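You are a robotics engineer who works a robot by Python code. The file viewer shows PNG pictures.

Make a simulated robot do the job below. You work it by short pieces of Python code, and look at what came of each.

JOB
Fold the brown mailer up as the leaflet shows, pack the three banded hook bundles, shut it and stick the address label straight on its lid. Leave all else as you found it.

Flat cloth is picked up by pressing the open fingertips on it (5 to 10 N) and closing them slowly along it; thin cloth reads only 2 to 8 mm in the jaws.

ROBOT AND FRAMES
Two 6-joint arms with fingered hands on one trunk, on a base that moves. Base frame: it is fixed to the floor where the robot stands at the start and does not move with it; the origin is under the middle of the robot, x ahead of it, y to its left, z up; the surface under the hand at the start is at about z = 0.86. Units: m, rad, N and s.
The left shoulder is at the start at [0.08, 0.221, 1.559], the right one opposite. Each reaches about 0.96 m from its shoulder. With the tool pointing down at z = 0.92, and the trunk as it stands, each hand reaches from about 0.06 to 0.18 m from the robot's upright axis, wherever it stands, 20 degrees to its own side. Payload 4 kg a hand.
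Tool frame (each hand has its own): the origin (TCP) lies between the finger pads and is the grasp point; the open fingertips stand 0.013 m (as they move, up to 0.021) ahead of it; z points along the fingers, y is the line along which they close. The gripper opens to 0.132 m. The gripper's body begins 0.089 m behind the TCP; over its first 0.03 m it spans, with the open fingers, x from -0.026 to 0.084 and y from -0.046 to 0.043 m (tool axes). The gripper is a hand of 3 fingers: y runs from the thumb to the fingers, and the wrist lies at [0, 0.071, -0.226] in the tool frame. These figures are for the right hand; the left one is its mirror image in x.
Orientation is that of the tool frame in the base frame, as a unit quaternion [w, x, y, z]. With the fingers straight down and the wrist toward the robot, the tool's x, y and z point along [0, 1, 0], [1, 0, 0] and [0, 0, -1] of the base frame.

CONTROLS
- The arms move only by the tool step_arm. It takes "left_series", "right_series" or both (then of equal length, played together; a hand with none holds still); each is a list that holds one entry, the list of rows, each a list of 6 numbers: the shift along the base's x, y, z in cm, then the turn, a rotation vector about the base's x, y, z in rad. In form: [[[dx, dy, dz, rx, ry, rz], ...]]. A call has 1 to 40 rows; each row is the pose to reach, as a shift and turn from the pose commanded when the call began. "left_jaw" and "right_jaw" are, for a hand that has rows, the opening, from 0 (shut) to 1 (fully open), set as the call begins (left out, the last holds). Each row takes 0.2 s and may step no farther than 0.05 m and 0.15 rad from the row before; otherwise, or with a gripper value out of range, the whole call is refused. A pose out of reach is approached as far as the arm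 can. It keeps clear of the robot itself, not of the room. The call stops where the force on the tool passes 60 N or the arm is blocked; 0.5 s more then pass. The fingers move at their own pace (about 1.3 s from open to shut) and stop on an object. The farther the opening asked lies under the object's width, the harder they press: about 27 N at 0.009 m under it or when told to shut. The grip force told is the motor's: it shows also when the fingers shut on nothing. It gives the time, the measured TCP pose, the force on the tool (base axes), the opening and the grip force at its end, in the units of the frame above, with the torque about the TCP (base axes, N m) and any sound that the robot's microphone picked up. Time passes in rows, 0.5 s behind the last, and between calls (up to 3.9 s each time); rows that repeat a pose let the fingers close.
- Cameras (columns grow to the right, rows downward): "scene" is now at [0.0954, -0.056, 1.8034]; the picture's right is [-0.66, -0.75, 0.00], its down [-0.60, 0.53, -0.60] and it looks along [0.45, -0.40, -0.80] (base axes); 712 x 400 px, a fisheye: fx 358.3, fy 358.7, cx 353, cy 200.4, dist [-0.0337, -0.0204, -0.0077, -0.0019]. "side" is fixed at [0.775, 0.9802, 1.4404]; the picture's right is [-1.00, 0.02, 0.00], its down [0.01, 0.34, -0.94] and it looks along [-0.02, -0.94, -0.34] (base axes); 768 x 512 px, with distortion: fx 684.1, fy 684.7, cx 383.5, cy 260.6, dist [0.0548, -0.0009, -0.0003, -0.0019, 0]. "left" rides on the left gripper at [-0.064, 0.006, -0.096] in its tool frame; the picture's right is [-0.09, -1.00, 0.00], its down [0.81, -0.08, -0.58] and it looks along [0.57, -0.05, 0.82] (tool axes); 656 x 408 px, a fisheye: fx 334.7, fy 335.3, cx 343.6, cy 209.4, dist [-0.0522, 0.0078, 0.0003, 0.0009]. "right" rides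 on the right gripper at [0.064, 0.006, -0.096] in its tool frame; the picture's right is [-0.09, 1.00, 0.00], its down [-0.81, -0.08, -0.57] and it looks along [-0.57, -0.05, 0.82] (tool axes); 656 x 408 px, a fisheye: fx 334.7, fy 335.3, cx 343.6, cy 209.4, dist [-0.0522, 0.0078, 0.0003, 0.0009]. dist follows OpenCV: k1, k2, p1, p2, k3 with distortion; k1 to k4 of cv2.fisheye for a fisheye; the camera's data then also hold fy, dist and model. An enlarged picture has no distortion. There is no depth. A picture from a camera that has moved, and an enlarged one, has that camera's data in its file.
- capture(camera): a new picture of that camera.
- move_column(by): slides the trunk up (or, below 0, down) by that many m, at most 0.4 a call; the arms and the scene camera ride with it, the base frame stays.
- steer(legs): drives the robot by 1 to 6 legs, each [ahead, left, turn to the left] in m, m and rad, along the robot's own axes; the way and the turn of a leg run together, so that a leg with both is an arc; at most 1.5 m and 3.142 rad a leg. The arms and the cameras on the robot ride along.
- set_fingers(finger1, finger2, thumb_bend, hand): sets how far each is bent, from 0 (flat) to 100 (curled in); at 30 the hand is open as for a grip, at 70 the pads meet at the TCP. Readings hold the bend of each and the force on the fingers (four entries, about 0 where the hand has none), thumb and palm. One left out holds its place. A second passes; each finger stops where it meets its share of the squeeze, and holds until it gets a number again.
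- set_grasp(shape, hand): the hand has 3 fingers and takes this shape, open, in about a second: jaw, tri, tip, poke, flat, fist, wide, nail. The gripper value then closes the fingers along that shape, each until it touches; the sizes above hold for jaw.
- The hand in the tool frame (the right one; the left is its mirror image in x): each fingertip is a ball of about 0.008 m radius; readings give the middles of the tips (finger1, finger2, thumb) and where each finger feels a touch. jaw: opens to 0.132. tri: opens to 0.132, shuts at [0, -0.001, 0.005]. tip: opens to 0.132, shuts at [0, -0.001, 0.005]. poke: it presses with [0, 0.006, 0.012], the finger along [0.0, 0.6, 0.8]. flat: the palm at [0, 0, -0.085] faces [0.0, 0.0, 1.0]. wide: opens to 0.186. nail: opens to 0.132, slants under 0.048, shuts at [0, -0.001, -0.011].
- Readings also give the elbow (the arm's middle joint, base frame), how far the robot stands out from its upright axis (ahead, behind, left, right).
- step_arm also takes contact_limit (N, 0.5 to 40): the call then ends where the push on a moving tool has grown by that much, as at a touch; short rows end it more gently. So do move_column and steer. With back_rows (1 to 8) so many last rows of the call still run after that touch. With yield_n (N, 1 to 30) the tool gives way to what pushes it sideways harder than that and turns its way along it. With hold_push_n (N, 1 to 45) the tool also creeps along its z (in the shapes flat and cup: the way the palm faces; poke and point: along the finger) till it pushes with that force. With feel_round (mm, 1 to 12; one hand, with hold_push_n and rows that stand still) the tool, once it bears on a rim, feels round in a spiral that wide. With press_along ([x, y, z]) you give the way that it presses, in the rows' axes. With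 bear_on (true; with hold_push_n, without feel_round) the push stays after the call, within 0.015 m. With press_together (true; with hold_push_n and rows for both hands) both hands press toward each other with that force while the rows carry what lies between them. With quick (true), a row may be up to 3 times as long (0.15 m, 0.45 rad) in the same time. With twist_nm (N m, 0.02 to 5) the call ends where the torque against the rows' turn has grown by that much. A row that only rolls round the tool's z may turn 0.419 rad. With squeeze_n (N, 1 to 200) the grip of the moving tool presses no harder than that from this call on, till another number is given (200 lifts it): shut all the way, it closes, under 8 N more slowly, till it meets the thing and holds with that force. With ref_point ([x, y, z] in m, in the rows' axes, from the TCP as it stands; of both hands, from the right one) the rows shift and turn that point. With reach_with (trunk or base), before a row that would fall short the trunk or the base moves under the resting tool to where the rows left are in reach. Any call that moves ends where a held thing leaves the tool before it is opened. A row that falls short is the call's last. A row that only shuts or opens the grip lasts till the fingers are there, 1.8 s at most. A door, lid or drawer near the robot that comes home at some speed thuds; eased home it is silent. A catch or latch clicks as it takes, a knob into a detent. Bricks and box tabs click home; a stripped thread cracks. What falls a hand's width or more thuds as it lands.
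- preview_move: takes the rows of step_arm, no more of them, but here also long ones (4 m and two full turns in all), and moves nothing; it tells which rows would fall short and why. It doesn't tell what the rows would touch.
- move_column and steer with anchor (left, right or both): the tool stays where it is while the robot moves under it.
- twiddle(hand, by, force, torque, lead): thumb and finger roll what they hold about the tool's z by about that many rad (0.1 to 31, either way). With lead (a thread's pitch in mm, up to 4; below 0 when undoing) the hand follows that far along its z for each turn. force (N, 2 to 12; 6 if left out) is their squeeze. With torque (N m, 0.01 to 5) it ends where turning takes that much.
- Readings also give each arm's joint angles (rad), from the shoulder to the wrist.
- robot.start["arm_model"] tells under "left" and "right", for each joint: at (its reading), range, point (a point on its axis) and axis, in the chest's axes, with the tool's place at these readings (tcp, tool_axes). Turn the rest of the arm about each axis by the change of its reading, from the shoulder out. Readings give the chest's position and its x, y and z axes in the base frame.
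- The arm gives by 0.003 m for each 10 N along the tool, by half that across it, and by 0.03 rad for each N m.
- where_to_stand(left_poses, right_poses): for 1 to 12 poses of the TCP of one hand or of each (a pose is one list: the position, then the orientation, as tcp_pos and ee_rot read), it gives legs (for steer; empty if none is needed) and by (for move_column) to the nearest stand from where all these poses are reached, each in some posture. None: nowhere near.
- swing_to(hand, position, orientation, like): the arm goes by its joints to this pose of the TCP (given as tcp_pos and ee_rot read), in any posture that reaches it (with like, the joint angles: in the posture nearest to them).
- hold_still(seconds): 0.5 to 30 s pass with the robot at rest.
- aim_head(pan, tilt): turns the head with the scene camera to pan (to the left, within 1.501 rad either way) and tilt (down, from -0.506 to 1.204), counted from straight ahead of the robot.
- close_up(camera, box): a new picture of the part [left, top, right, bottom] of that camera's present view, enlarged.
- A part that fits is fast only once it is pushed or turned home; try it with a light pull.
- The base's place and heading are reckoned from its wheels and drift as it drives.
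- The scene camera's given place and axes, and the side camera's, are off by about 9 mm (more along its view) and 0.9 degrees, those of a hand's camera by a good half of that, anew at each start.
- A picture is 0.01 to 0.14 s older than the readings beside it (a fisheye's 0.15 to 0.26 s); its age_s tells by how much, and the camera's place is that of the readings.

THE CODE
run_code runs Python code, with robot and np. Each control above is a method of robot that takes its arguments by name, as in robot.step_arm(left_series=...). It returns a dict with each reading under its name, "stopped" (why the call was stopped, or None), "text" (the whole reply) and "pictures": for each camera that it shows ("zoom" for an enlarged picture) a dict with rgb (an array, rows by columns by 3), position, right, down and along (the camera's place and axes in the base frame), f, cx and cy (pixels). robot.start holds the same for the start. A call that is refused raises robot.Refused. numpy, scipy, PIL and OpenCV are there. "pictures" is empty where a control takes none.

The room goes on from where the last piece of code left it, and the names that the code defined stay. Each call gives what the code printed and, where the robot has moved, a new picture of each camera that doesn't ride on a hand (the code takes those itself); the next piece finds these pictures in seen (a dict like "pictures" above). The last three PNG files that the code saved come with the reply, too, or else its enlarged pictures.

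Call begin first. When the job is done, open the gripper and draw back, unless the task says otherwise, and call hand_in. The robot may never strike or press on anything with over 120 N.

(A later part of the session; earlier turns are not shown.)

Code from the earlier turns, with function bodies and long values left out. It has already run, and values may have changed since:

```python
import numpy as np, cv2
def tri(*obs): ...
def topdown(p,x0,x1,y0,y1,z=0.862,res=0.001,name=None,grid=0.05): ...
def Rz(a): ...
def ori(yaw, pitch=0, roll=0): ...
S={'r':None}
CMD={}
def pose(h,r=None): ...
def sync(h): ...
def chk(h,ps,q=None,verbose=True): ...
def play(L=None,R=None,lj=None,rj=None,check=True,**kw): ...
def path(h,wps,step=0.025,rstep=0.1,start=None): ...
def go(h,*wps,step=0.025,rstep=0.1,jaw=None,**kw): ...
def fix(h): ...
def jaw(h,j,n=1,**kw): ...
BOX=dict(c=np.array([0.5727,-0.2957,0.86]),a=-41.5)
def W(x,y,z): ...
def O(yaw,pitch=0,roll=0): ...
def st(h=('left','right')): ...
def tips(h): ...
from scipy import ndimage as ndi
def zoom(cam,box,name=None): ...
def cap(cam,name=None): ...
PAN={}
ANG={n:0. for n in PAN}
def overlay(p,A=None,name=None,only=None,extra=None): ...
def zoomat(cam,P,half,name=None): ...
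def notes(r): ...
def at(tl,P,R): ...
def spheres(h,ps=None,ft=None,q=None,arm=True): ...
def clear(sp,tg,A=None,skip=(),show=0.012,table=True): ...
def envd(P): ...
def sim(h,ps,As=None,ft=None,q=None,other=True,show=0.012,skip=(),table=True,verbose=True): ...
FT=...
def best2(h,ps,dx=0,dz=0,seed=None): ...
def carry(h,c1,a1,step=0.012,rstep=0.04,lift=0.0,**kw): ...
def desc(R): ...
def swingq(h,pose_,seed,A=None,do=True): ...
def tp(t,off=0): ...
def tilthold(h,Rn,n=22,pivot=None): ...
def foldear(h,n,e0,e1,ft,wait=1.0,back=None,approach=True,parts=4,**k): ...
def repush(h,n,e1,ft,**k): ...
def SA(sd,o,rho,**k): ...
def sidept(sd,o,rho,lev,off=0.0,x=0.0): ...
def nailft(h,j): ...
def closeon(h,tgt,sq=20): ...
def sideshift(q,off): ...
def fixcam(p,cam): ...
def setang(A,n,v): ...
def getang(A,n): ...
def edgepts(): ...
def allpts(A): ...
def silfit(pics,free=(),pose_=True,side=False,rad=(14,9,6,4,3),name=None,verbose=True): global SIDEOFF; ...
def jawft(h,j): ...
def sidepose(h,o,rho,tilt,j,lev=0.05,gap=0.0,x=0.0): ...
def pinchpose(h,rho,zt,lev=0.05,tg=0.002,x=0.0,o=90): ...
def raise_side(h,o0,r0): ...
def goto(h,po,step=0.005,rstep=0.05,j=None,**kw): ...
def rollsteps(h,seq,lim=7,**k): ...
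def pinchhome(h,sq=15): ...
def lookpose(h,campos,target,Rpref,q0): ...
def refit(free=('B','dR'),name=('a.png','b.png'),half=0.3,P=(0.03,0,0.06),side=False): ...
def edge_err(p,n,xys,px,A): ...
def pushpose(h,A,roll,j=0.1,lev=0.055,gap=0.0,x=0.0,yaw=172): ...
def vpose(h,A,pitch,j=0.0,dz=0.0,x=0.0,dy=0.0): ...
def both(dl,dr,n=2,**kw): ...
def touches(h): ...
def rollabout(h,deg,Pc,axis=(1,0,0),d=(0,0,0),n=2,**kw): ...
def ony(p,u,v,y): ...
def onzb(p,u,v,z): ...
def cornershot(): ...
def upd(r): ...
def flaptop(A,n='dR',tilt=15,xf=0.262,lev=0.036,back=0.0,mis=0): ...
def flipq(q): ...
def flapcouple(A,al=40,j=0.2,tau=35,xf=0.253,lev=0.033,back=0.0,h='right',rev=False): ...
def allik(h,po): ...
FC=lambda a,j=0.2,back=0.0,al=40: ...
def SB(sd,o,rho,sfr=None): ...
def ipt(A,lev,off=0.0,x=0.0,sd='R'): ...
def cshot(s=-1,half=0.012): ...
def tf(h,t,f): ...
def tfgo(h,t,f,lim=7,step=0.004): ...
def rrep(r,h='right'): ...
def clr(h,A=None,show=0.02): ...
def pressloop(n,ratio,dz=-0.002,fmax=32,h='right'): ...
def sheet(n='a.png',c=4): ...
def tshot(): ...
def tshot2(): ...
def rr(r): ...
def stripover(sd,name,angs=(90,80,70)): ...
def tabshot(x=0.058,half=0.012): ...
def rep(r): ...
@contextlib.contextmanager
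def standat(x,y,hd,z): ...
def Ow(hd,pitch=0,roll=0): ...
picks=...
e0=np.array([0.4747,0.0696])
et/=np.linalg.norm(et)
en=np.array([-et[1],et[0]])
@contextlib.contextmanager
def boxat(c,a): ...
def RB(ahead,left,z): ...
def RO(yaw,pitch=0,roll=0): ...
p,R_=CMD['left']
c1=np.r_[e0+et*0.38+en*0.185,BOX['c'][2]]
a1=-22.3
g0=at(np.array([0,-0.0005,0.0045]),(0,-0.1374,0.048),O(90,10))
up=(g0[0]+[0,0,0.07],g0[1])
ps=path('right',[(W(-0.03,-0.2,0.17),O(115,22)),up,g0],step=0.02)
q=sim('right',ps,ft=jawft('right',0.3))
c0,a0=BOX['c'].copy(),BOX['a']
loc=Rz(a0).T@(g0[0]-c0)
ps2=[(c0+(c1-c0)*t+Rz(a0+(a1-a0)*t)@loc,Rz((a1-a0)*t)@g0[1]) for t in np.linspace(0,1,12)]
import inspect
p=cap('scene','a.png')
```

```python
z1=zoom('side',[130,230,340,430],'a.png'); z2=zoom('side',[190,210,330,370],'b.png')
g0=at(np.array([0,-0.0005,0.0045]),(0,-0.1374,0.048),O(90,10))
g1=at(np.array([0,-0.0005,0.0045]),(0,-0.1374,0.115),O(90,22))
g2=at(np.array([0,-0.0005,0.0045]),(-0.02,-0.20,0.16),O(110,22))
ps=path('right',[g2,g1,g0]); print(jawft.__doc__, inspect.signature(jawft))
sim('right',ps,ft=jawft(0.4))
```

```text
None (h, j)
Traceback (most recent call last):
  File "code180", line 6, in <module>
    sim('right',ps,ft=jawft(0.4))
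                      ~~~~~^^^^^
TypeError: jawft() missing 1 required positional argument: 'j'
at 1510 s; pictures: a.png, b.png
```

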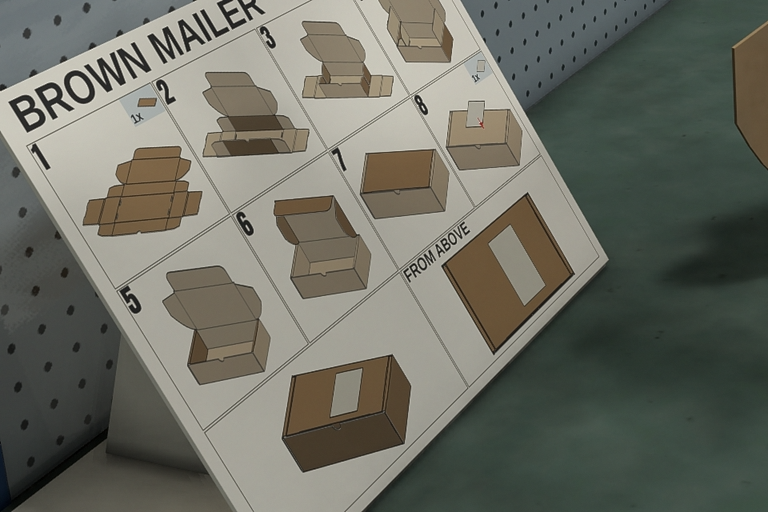

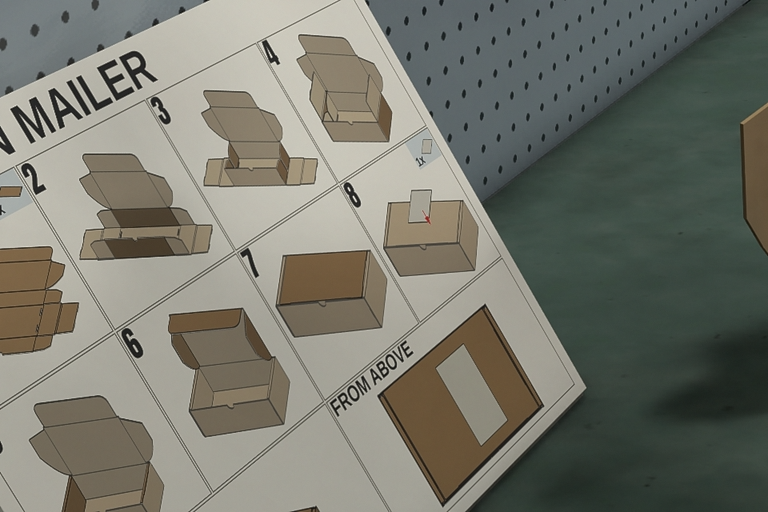

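```python
q=sim('right',ps,ft=jawft('right',0.4))
print(q)
c1=np.array([0.5017,-0.3522,BOX['c'][2]]); a1=-22.3
print(S['r']['robot x, y, heading'], pose('left')[0])
print(FT.keys())
```

```text
right n 15 margin 0.11 other (211, 'wj', 'f_mid', 14) | 
[-0.4371  0.1262  1.4119 -0.4371 -1.8315 -1.0134]
[0.1626, 0.0711, -0.707] [0.6565 0.005  1.0988]
dict_keys(['nail31', 'jaw70', 'jaw100', 'shut', 'nailshut', 'jaw50', 'jaw90'])
at 1510 s; pictures: none, as the robot has not moved
```

```python
go('right',g2,g1,jaw=0.4); fix('right')
pr=cap('right'); overlay(pr,name='a.png')
go('right',g0,step=0.008,contact_limit=4); st('right')
pr=cap('right'); overlay(pr,name='b.png')
```

```text
right B [-0.0008 -0.1387  0.0524] cmd-meas [0.0008 0.001  0.0001] F_B [-0.4 -0.2  1.2] op 0.0537 g 0.1 ff [0.0, 0.0, 0.1, 0.1, 0.0, 0.1]
at 1517 s; pictures: scene, side, a.png, b.png
```

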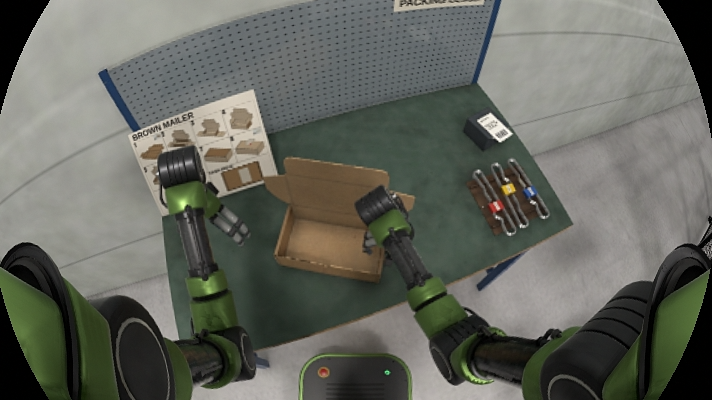

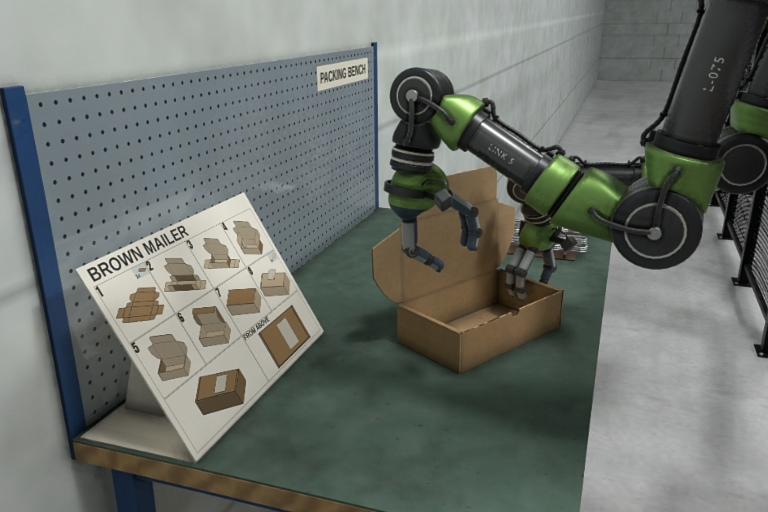

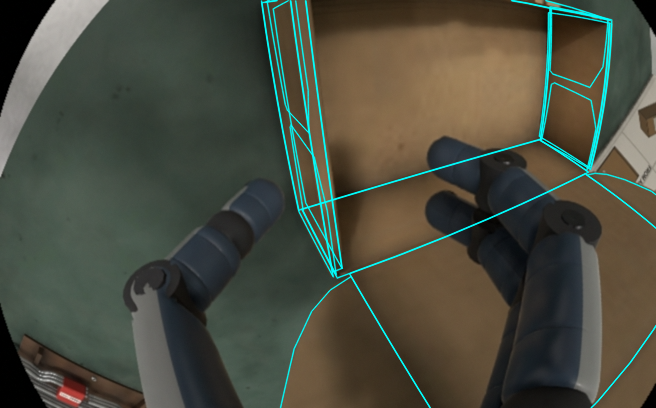

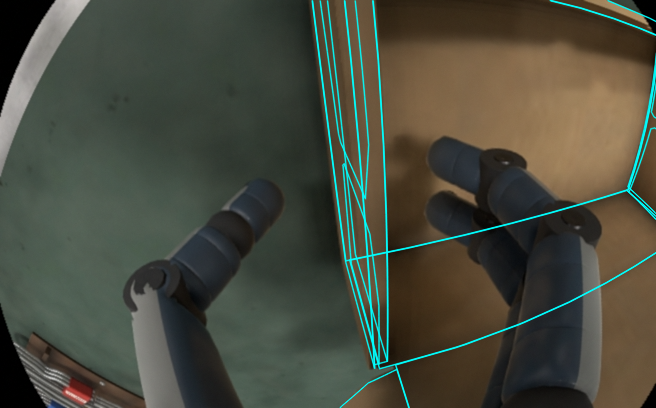

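```python
jaw('right',0.0,3,squeeze_n=12); st('right'); print(tips('right'))
sync('right')
r=carry('right',c1,a1,lift=0.0005); st('right')
pr=cap('right'); overlay(pr,name='a.png')
```

```text
right B [-0.0008 -0.1389  0.052 ] cmd-meas [0.0008 0.0012 0.0005] F_B [ 0.5 -0.3  0.8] op 0.0058 g 11.8 ff [5.2, 5.9, 0.0, 0.0, 11.1, 0.0]
[[-0.013  -0.127   0.0493]
 [ 0.0111 -0.1285  0.0489]
 [-0.0002 -0.1498  0.0459]]
right B [-0.0005 -0.139   0.0529] cmd-meas [-0.0003  0.0001 -0.0004] F_B [-0.  -0.4 -0.6] op 0.0058 g 12.3 ff [6.1, 6.0, 0.0, 0.1, 12.0, 0.0]
at 1523 s; pictures: scene, side, a.png
```

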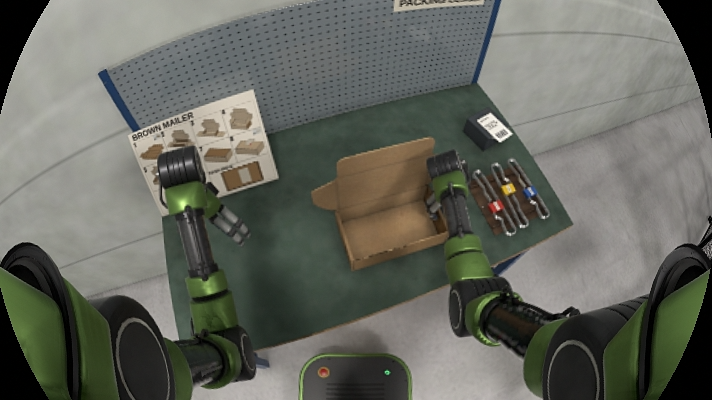

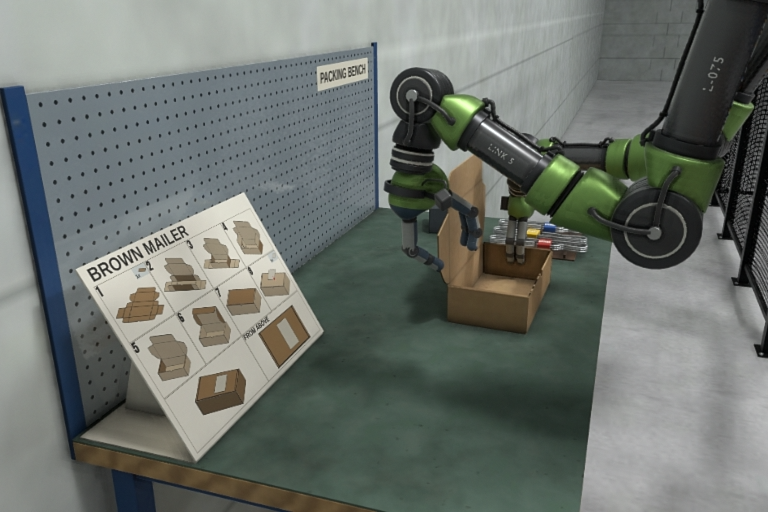

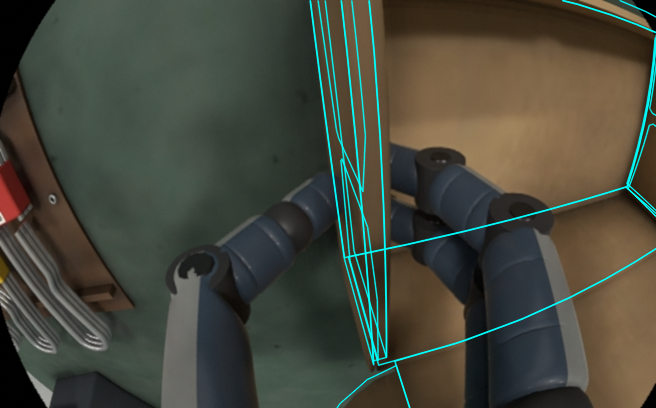

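```python
jaw('right',0.4,3,squeeze_n=200)
g1=at(np.array([0,-0.0005,0.0045]),(0,-0.1374,0.115),O(90,16))
g2=at(np.array([0,-0.0005,0.0045]),(-0.05,-0.20,0.20),O(130,20))
ps=path('right',[g1,g2]); q=sim('right',ps,ft=jawft('right',0.4))
if q is not None: play(R=ps); fix('right')
refit(free=('B','lid','dR','dL'))
tgt=np.array(e0)[:2]+np.array(et)[:2]*0.37-np.array(en)[:2]*0.28; print(tgt)
x,y,hd=S['r']['robot x, y, heading']; H1=np.radians(-28)
for t in np.linspace(0,1,6):
    xx,yy,hh=x+(tgt[0]-x)*t,y+(tgt[1]-y)*t,hd+(H1-hd)*t
    for h in('left','right'):
        sp,tg=spheres(h); P=(sp[:,:3]-[x,y,0])@Rz(np.degrees(hh-hd)).T+[xx,yy,0]
        c_=clear(np.c_[P,sp[:,3]],tg,None,show=0.08)
        e={k:round(float((d-sp[:,3]).min()),3) for k,d in envd(P).items()}
        print(round(t,1),h,min(c_.values()) if c_ else None,e)
print([l for l in S['r']['text'].split('\n') if 'stands out' in l])
```

```text
right n 11 margin 0.20 other (322, 'upper', 'upper', 0) | 
fit {'B': 87.6, 'lid': -0.2, 'dR': -8.4, 'dL': 1.0} shift mm [ 1.9 -1.3] turn -0.69 side [-0.  0. -0.] [(237, 0.26), (159, 0.27)]
{'c': array([ 0.5029, -0.3542,  0.8598]), 'a': np.float64(-22.992203201670222)}
[ 0.0753 -0.1665]
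0.0 left None {'leaflet': 0.305, 'peg': 0.367, 'rack': 0.672, 'disp': 0.823}
0.0 right None {'leaflet': 0.595, 'peg': 0.476, 'rack': 0.141, 'disp': 0.288}
0.2 left None {'leaflet': 0.311, 'peg': 0.374, 'rack': 0.643, 'disp': 0.796}
0.2 right None {'leaflet': 0.608, 'peg': 0.456, 'rack': 0.131, 'disp': 0.255}
0.4 left None {'leaflet': 0.318, 'peg': 0.382, 'rack': 0.614, 'disp': 0.768}
0.4 right None {'leaflet': 0.622, 'peg': 0.436, 'rack': 0.127, 'disp': 0.224}
0.6 left None {'leaflet': 0.325, 'peg': 0.39, 'rack': 0.585, 'disp': 0.741}
0.6 right None {'leaflet': 0.638, 'peg': 0.417, 'rack': 0.127, 'disp': 0.197}
0.8 left None {'leaflet': 0.334, 'peg': 0.4, 'rack': 0.555, 'disp': 0.714}
0.8 right None {'leaflet': 0.655, 'peg': 0.399, 'rack': 0.127, 'disp': 0.173}
1.0 left None {'leaflet': 0.343, 'peg': 0.41, 'rack': 0.526, 'disp': 0.686}
1.0 right None {'leaflet': 0.673, 'peg': 0.381, 'rack': 0.127, 'disp': 0.152}
['stands out: [0.634, 0.29, 0.379, 0.405]']
at 1528 s; pictures: scene, side, a.png, b.png
```

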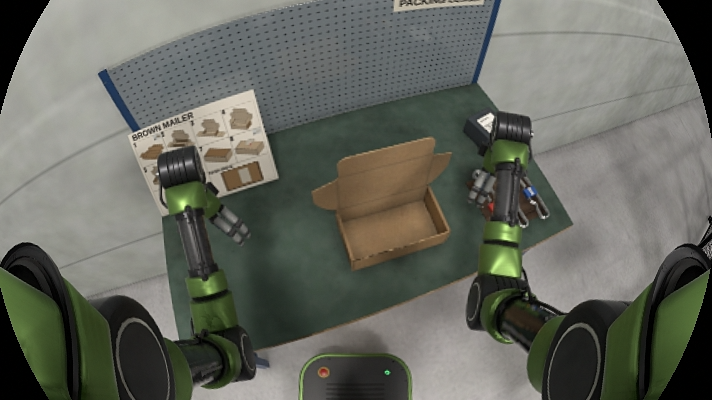

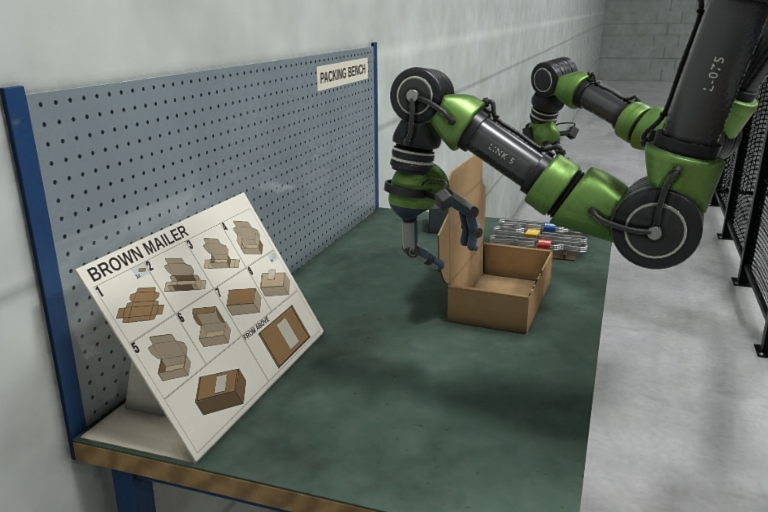

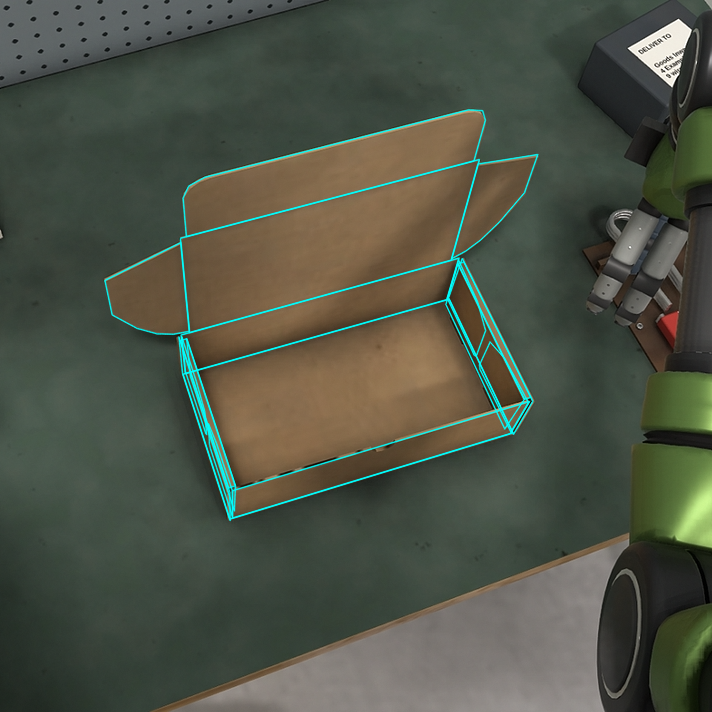

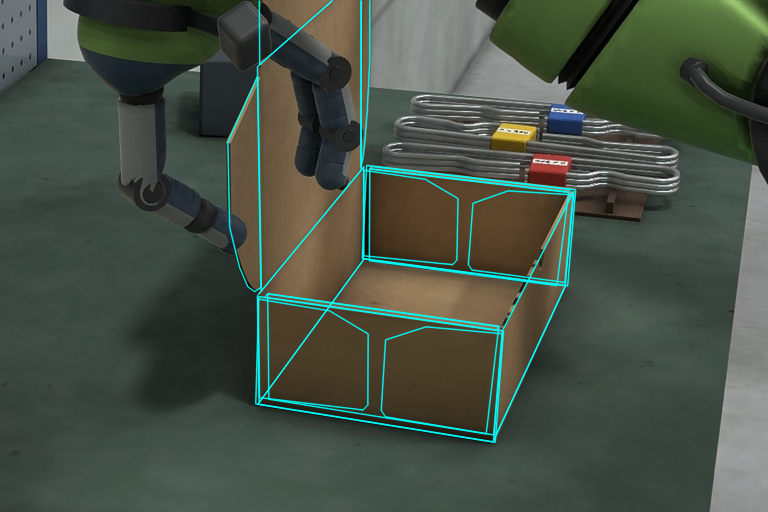

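```python
d=Rz(np.degrees(hd))[:2,:2].T@(tgt-[x,y]); print(d,H1-hd)
r=upd(robot.steer(legs=[[float(d[0]),float(d[1]),0.0],[0,0,float(H1-hd)]])); notes(r); sync('left'); sync('right')
print(S['r']['robot x, y, heading'],S['r']['chest position'])
refit(free=('B','lid','dR','dL'),side=True)
st()
```

```text
[ 0.0879 -0.2374] 0.21830780944158767
[0.0785, -0.1619, -0.49] [0.0811, -0.1638, 1.5646]
fit {'B': 87.5, 'lid': -0.0, 'dR': -8.3, 'dL': 0.7} shift mm [0.4 3. ] turn 0.02 side [ 2.   3.7 -0.1] [(234, 0.28), (166, 0.25)]
{'c': array([ 0.5045, -0.3515,  0.8598]), 'a': np.float64(-22.9705961609112)}
left B [-0.0249  0.2412  0.2389] cmd-meas [0. 0. 0.] F_B [-0.2 -0.3  0. ] op 0.0388 g 0.1 ff [0.1, 0.1, 0.0, 0.0, 0.0, 0.0]
right B [ 0.0523 -0.345   0.205 ] cmd-meas [0. 0. 0.] F_B [-0.5 -0.6  0.7] op 0.0529 g 0.1 ff [0.0, 0.1, 0.0, 0.0, 0.0, 0.1]
at 1532 s; pictures: scene, side, a.png, b.png
```

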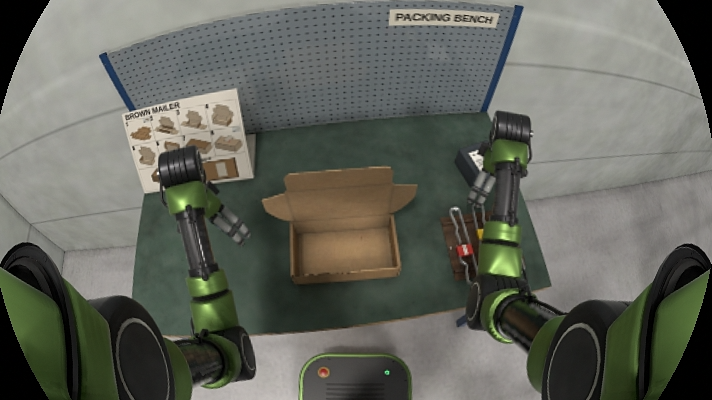

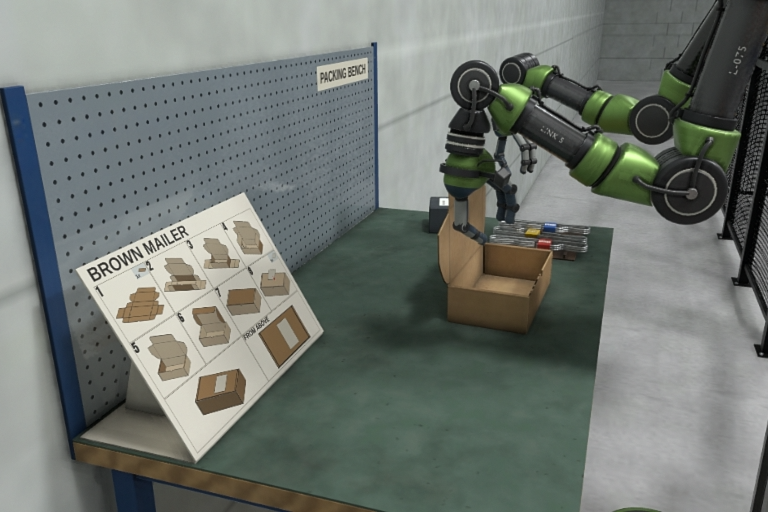

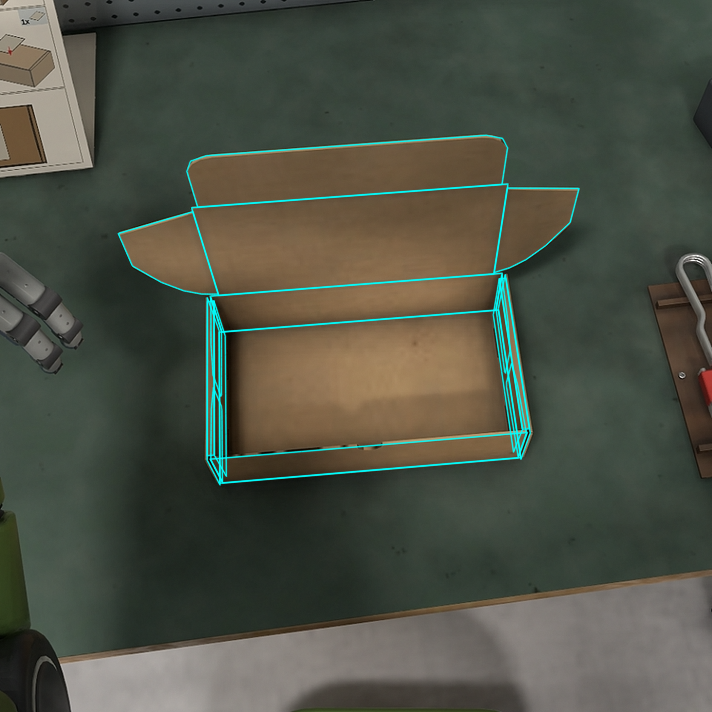

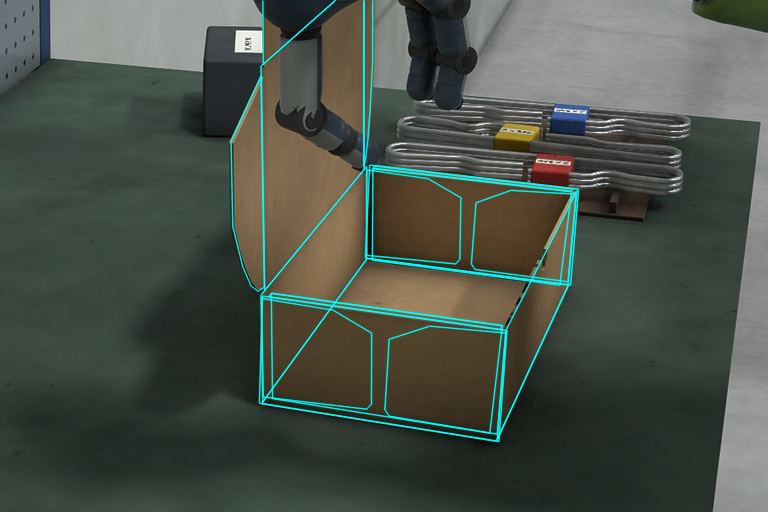

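```python
v1=(np.array([0.353,-0.742,1.02]),Ow(64,5))
ps=path('right',[v1]); q=sim('right',ps,ft=jawft('right',0.6)); print(q)
play(R=ps,rj=0.6); fix('right')
pa=cap('right','a.png')
v2=(np.array([0.30,-0.70,0.98]),Ow(64,0))
go('right',v2); fix('right'); pb=cap('right','b.png')
v3=(np.array([0.38,-0.79,0.98]),Ow(64,0))
go('right',v3); fix('right'); pc=cap('right','c.png')
```

```text
right n 11 margin 0.28 other (322, 'upper', 'upper', 0) | 
[ 0.2493  0.1889  1.63   -0.5821 -1.6144 -1.9458]
at 1540 s; pictures: scene, side, a.png, b.png, c.png
```

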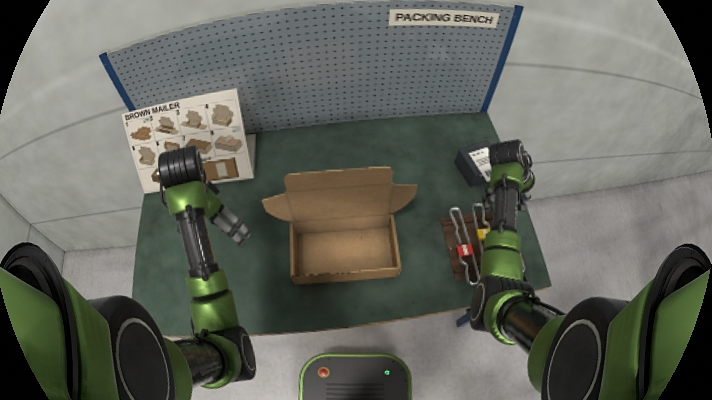

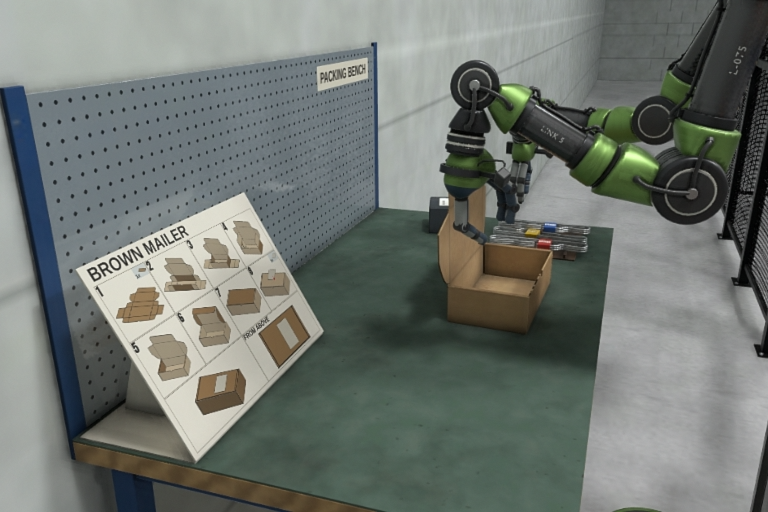

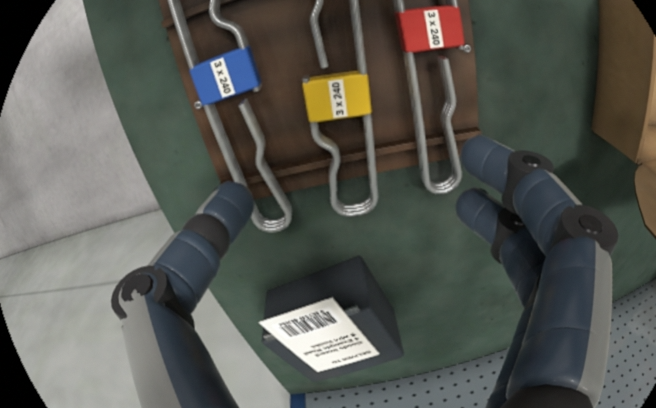

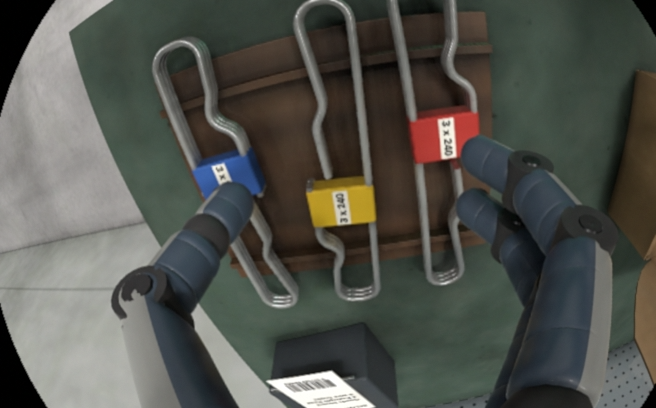

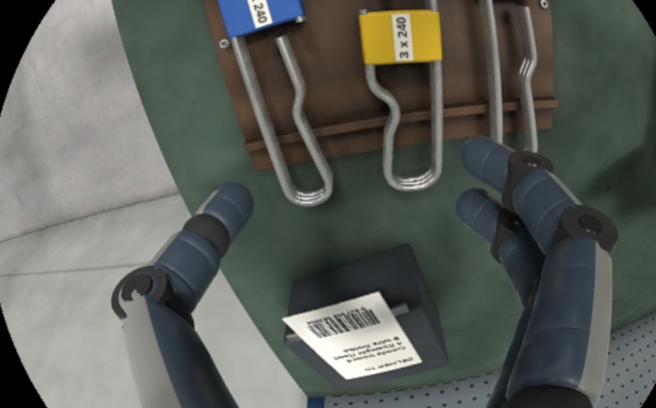

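```python
v4=(np.array([0.25,-0.71,1.01]),Ow(64,0))
go('right',v4,jaw=1.0); fix('right'); pd=cap('right','c.png')
def bandmask(p,col):
    im=np.asarray(p['rgb']).astype(float); R_,G_,B_=im[...,0],im[...,1],im[...,2]
    m={'y':(R_>130)&(G_>110)&(B_<80)&(G_>0.7*R_),'r':(R_>140)&(G_<80)&(B_<80),'b':(B_>130)&(R_<80)&(B_>1.6*G_)}[col]
    return m
def strip(p,col):
    m=bandmask(p,col); lab,n=ndi.label(ndi.binary_closing(m,np.ones((3,3)))); sz=ndi.sum(m,lab,range(1,n+1)); 
    k=[i+1 for i in np.argsort(-sz)[:2] if sz[i]>80]; pts=np.argwhere(np.isin(lab,k))[:,::-1].astype(np.int32)
    hull=np.zeros(m.shape,np.uint8); cv2.fillConvexPoly(hull,cv2.convexHull(pts),1)
    im=np.asarray(p['rgb']).astype(float); w=(im.min(2)>150)&(ndi.binary_dilation(hull,iterations=2))
    lab,n=ndi.label(ndi.binary_closing(w,np.ones((5,5)))); sz=ndi.sum(w,lab,range(1,n+1)); pts=np.argwhere(lab==1+np.argmax(sz))[:,::-1].astype(np.int32)
    h2=np.zeros(m.shape,np.uint8); cv2.fillConvexPoly(h2,cv2.convexHull(pts),1); return np.argwhere(h2).mean(0)[::-1]
for col,ims_ in (('y',[pa,pb,pc,pd]),('r',[pa,pb,pd]),('b',[pa,pd])):
    uv=[strip(p,col) for p in ims_]; print(col,np.round(uv,1))
    try: print(tri(*[(p,u) for p,u in zip(ims_,uv)]))
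    except Exception as e: print(e)
```

```text
y [[337.6  98.1]
 [341.5 207.3]
 [402.3  36.7]
 [382.  225.3]]
not enough values to unpack (expected 3, got 2)
r [[433.4  28.4]
 [446.8 137.5]
 [469.5 170.3]]
not enough values to unpack (expected 3, got 2)
b [[222.1  77.2]
 [282.9 203.4]]
not enough values to unpack (expected 3, got 2)
at 1542 s; pictures: scene, side, c.png
```

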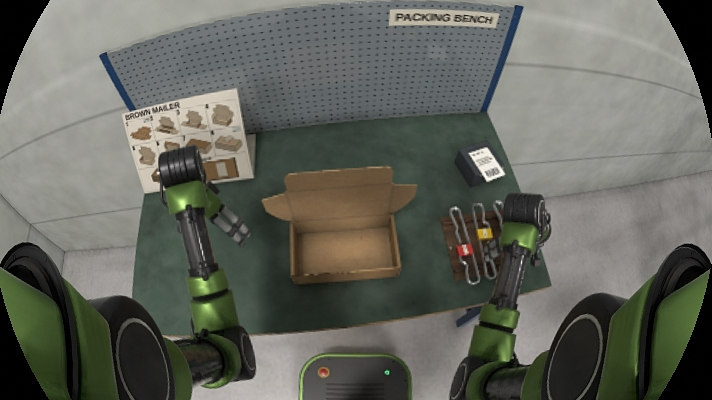

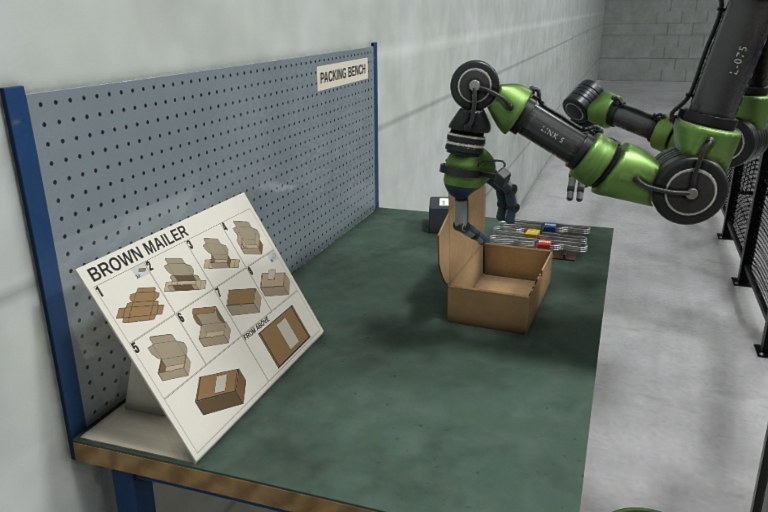

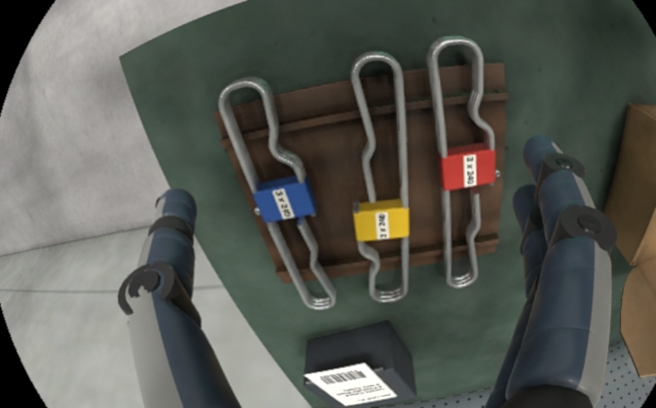

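```python
BT={}
for col,ims_ in (('y',[pa,pb,pc,pd]),('r',[pa,pb,pd]),('b',[pa,pd])):
    uv=[strip(p,col) for p in ims_]
    X,e=tri(*[(p,u[0],u[1]) for p,u in zip(ims_,uv)]); BT[col]=X; print(col,X,np.round(e,4))
zt=BT['y'][2]
topdown(pd,0.16,0.50,-0.90,-0.56,z=zt-0.002,res=0.0004,name='a.png',grid=0.02)
topdown(pb,0.16,0.50,-0.90,-0.56,z=zt-0.002,res=0.0004,name='b.png',grid=0.02)
zoom('side',[480,205,610,275],'c.png');
```

```text
y [ 0.3526 -0.7409  0.8939] [0.0004 0.0006 0.0018 0.0018]
r [ 0.3428 -0.6579  0.892 ] [0.0002 0.001  0.0008]
b [ 0.293  -0.7992  0.8897] [0.0007 0.0007]
at 1542 s; pictures: a.png, b.png, c.png
```

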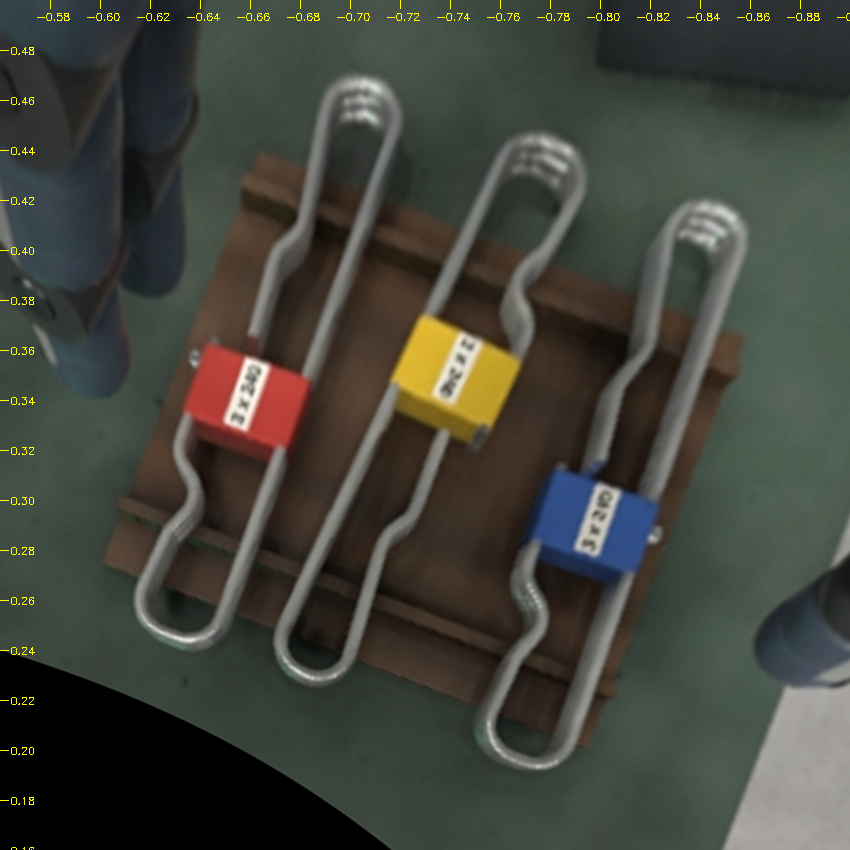

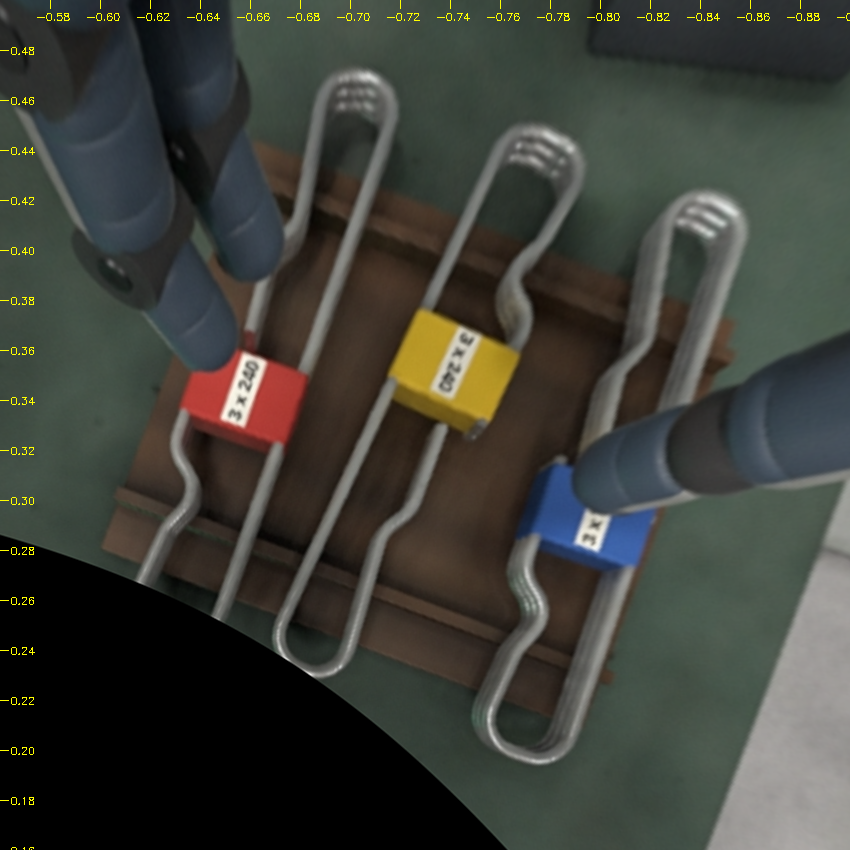

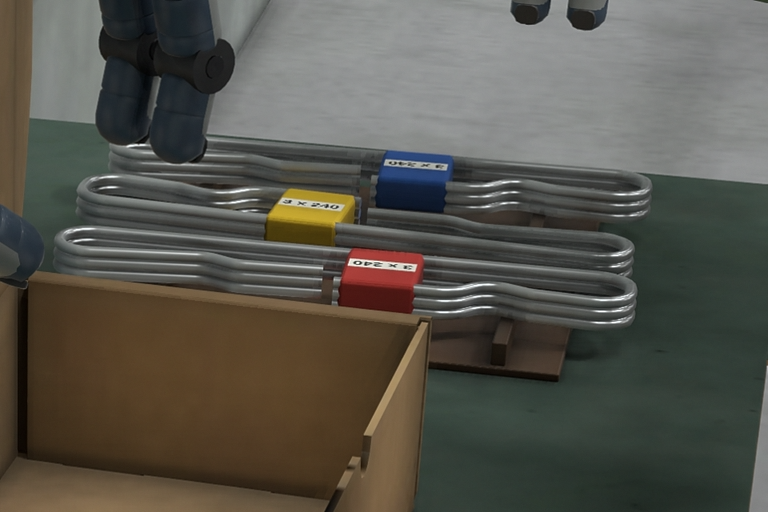

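```python
ux=lambda hd:np.array([np.cos(np.radians(hd)),np.sin(np.radians(hd)),0])
Yc=np.array([0.353,-0.7425,0.892]); Yh=-24.8
Gy=Yc-0.002*ux(Yh)
go('right',(Gy+[0,0,0.09],Ow(Yh+90)),(Gy+[0,0,0.030],Ow(Yh+90)),jaw=0.42); fix('right'); jaw('right',0.42,2)
print(S['r']['right_fingertips'],S['r']['right_opening'],pose('right')[0])
pe=cap('right','a.png')
print(tri(*[(p,*strip(p,'y')) for p in [pa,pb,pc,pd,pe]]))
topdown(pe,0.29,0.42,-0.81,-0.68,z=0.892,res=0.0002,name='b.png',grid=0.01)
# way into the box
b0=(Gy+[0,0,-0.002],Ow(Yh+90)); b1=(Gy+[0,0,0.125],Ow(Yh+90)); 
b2=(W(-0.10,-0.26,0.16),O(150)); b3=(W(-0.03,-0.08,0.15),O(180)); b4=(W(0.0,0.017,0.14),O(180)); b5=(W(0.0,0.017,0.020),O(180))
ps=path('right',[b0,b1,b2,b3,b4,b5]); sim('right',ps,ft=jawft('right',0.33),show=0.03)
```

```text
[[0.0117, 0.036, 0.0067], [-0.0118, 0.0362, 0.0053], [-0.0001, -0.0376, 0.0043]] 0.0552 [ 0.3517 -0.7426  0.9225]
(array([ 0.3525, -0.7408,  0.8935]), [0.0005825936704646326, 0.0009161508119806345, 0.00176926796707215, 0.0017823218961082125, 0.0011959525064375654])
right n 37 margin 0.30 other (128, 'wj', 'f_mid', 35) | B/t_mid:17@36 B/t_prox:15@36 F/f_mid:21@35 F/f_prox:20@35 F/f_tip:26@36 base/f_mid:16@36 base/f_tip:4@36 base/t_mid:19@36 base/t_tip:5@36 lid/t_mid:18@35 lid/t_prox:16@35 rack/f_mid:-9@0 rack/f_tip:-8@2 table/f_mid:19@36 table/f_tip:7@36 table/t_mid:22@36 table/t_tip:8@36
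at 1546 s; pictures: scene, side, a.png, b.png
```

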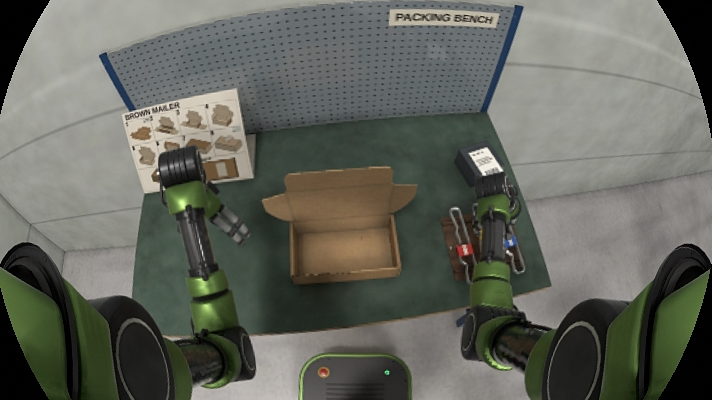

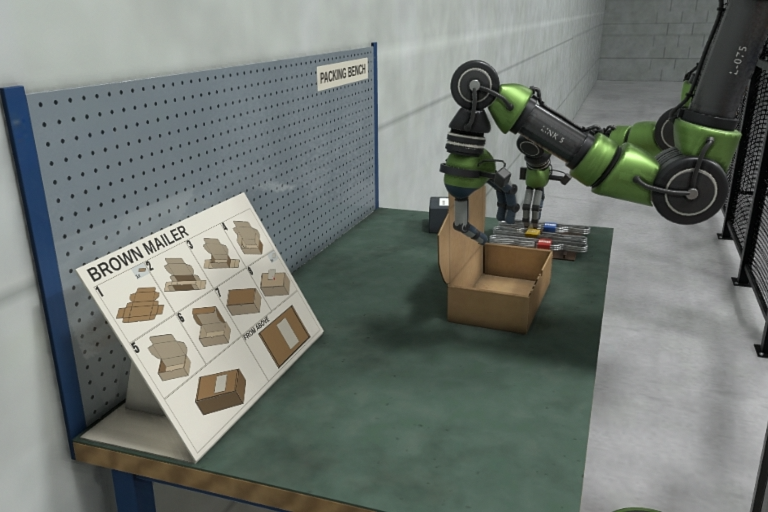

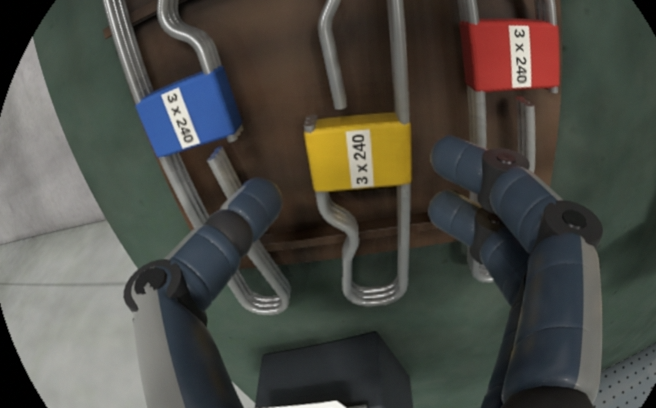

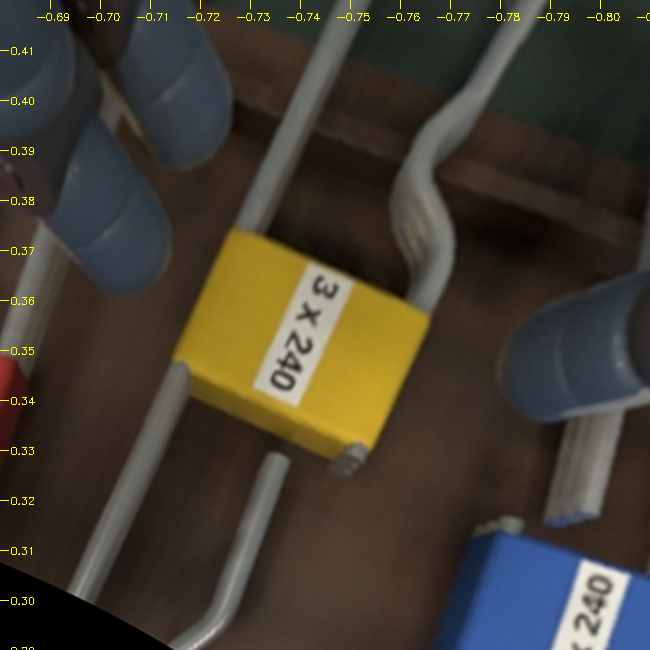

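```python
Yc=np.array([0.353,-0.7412,0.892]); Yh=-24.4; Gy=Yc-0.002*ux(Yh)
go('right',(Gy+[0,0,0.024],Ow(Yh+90)),jaw=0.385); jaw('right',0.385,2); fix('right')
r=go('right',(Gy+[0,0,-0.002],Ow(Yh+90)),step=0.004,contact_limit=3); st('right'); print(pose('right')[0])
cap('right','a.png')
jaw('right',0.0,4,squeeze_n=25); st('right'); print(S['r']['right_fingertips'], touches('right'))
cap('right','b.png');
```

```text
right B [ 0.0121 -0.417   0.0296] cmd-meas [-0.0015 -0.0008  0.0006] F_B [-0.2 -0.3 -0.7] op 0.0513 g 0.0 ff [0.1, 0.0, 0.1, 0.0, 0.0, 0.0]
[ 0.3529 -0.7402  0.8894]
right B [ 0.0119 -0.417   0.0291] cmd-meas [-0.0013 -0.0008  0.0011] F_B [-1.4 -0.3  0. ] op 0.0428 g 25.5 ff [11.4, 11.7, 0.1, 0.1, 23.4, 0.1]
[[0.012, 0.0282, 0.005], [-0.0119, 0.0279, 0.0056], [0.0001, -0.0298, 0.0025]] [array([ 0.0006, -0.3935,  0.0245]), array([ 0.0238, -0.3946,  0.0236]), array([ 0.0112, -0.4396,  0.0264])]
at 1551 s; pictures: scene, side, a.png, b.png
```

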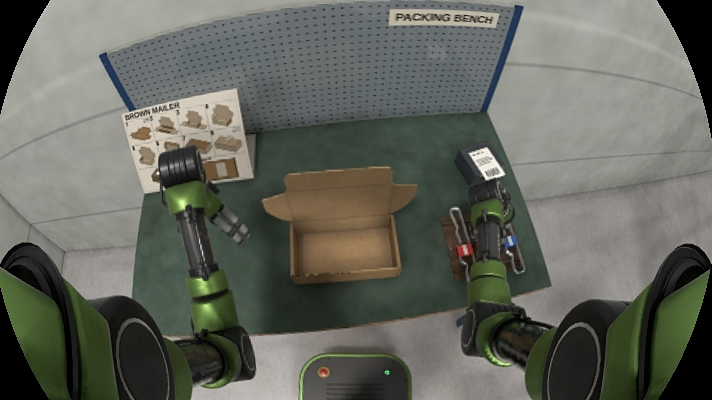

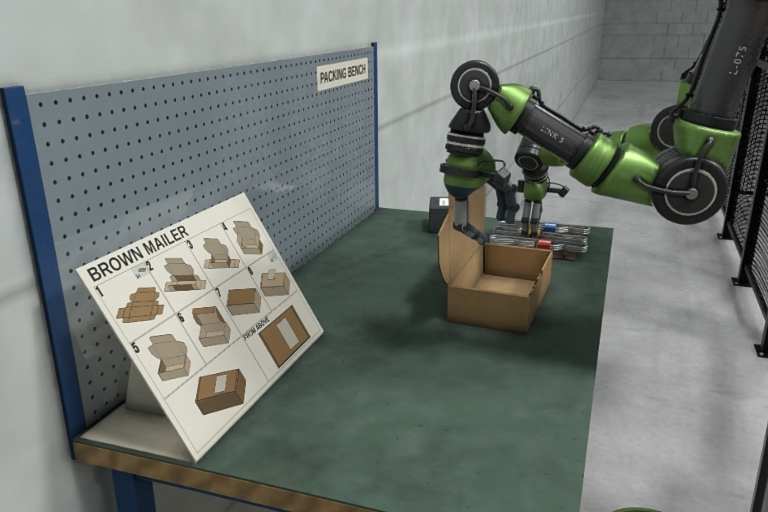

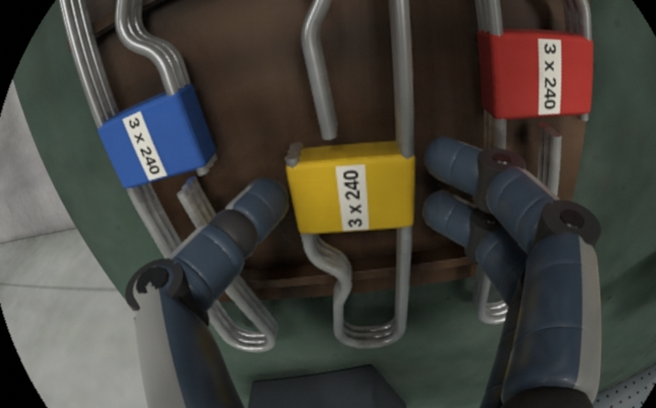

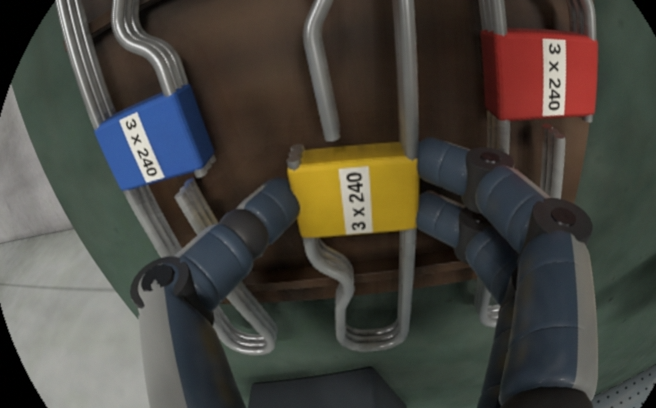

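```python
p0,R0=CMD['right']
go('right',(p0+[0,0,0.03],R0),step=0.006); st('right')
zoom('side',[480,190,610,275],'a.png')
b1=(p0+[0,0,0.09],R0); b2=(W(-0.03,-0.37,0.13),O(180)); b3=(W(-0.02,0.0174,0.13),O(180)); b4=(W(0,0.0174,0.115),O(180))
ps=path('right',[b1,b2,b3,b4],step=0.02,rstep=0.09); q=sim('right',ps,show=0.03)
if q is not None: play(R=ps); fix('right'); st('right')
pr=cap('right'); overlay(pr,name='b.png'); ps_=zoomat('scene',(0,0,0.06),0.22); overlay(ps_,name='c.png');
```

```text
right B [ 0.0129 -0.4175  0.059 ] cmd-meas [-0.0023 -0.0004  0.0012] F_B [ 0.3 -1.2 -2.3] op 0.0428 g 24.8 ff [11.2, 11.9, 0.1, 0.1, 23.2, 0.0]
IK FAIL row 15 of 43 [ 0.3004 -0.0784  1.8358 -0.0374 -1.0607 -3.002 ]
at 1552 s; pictures: scene, side, a.png, b.png, c.png
```

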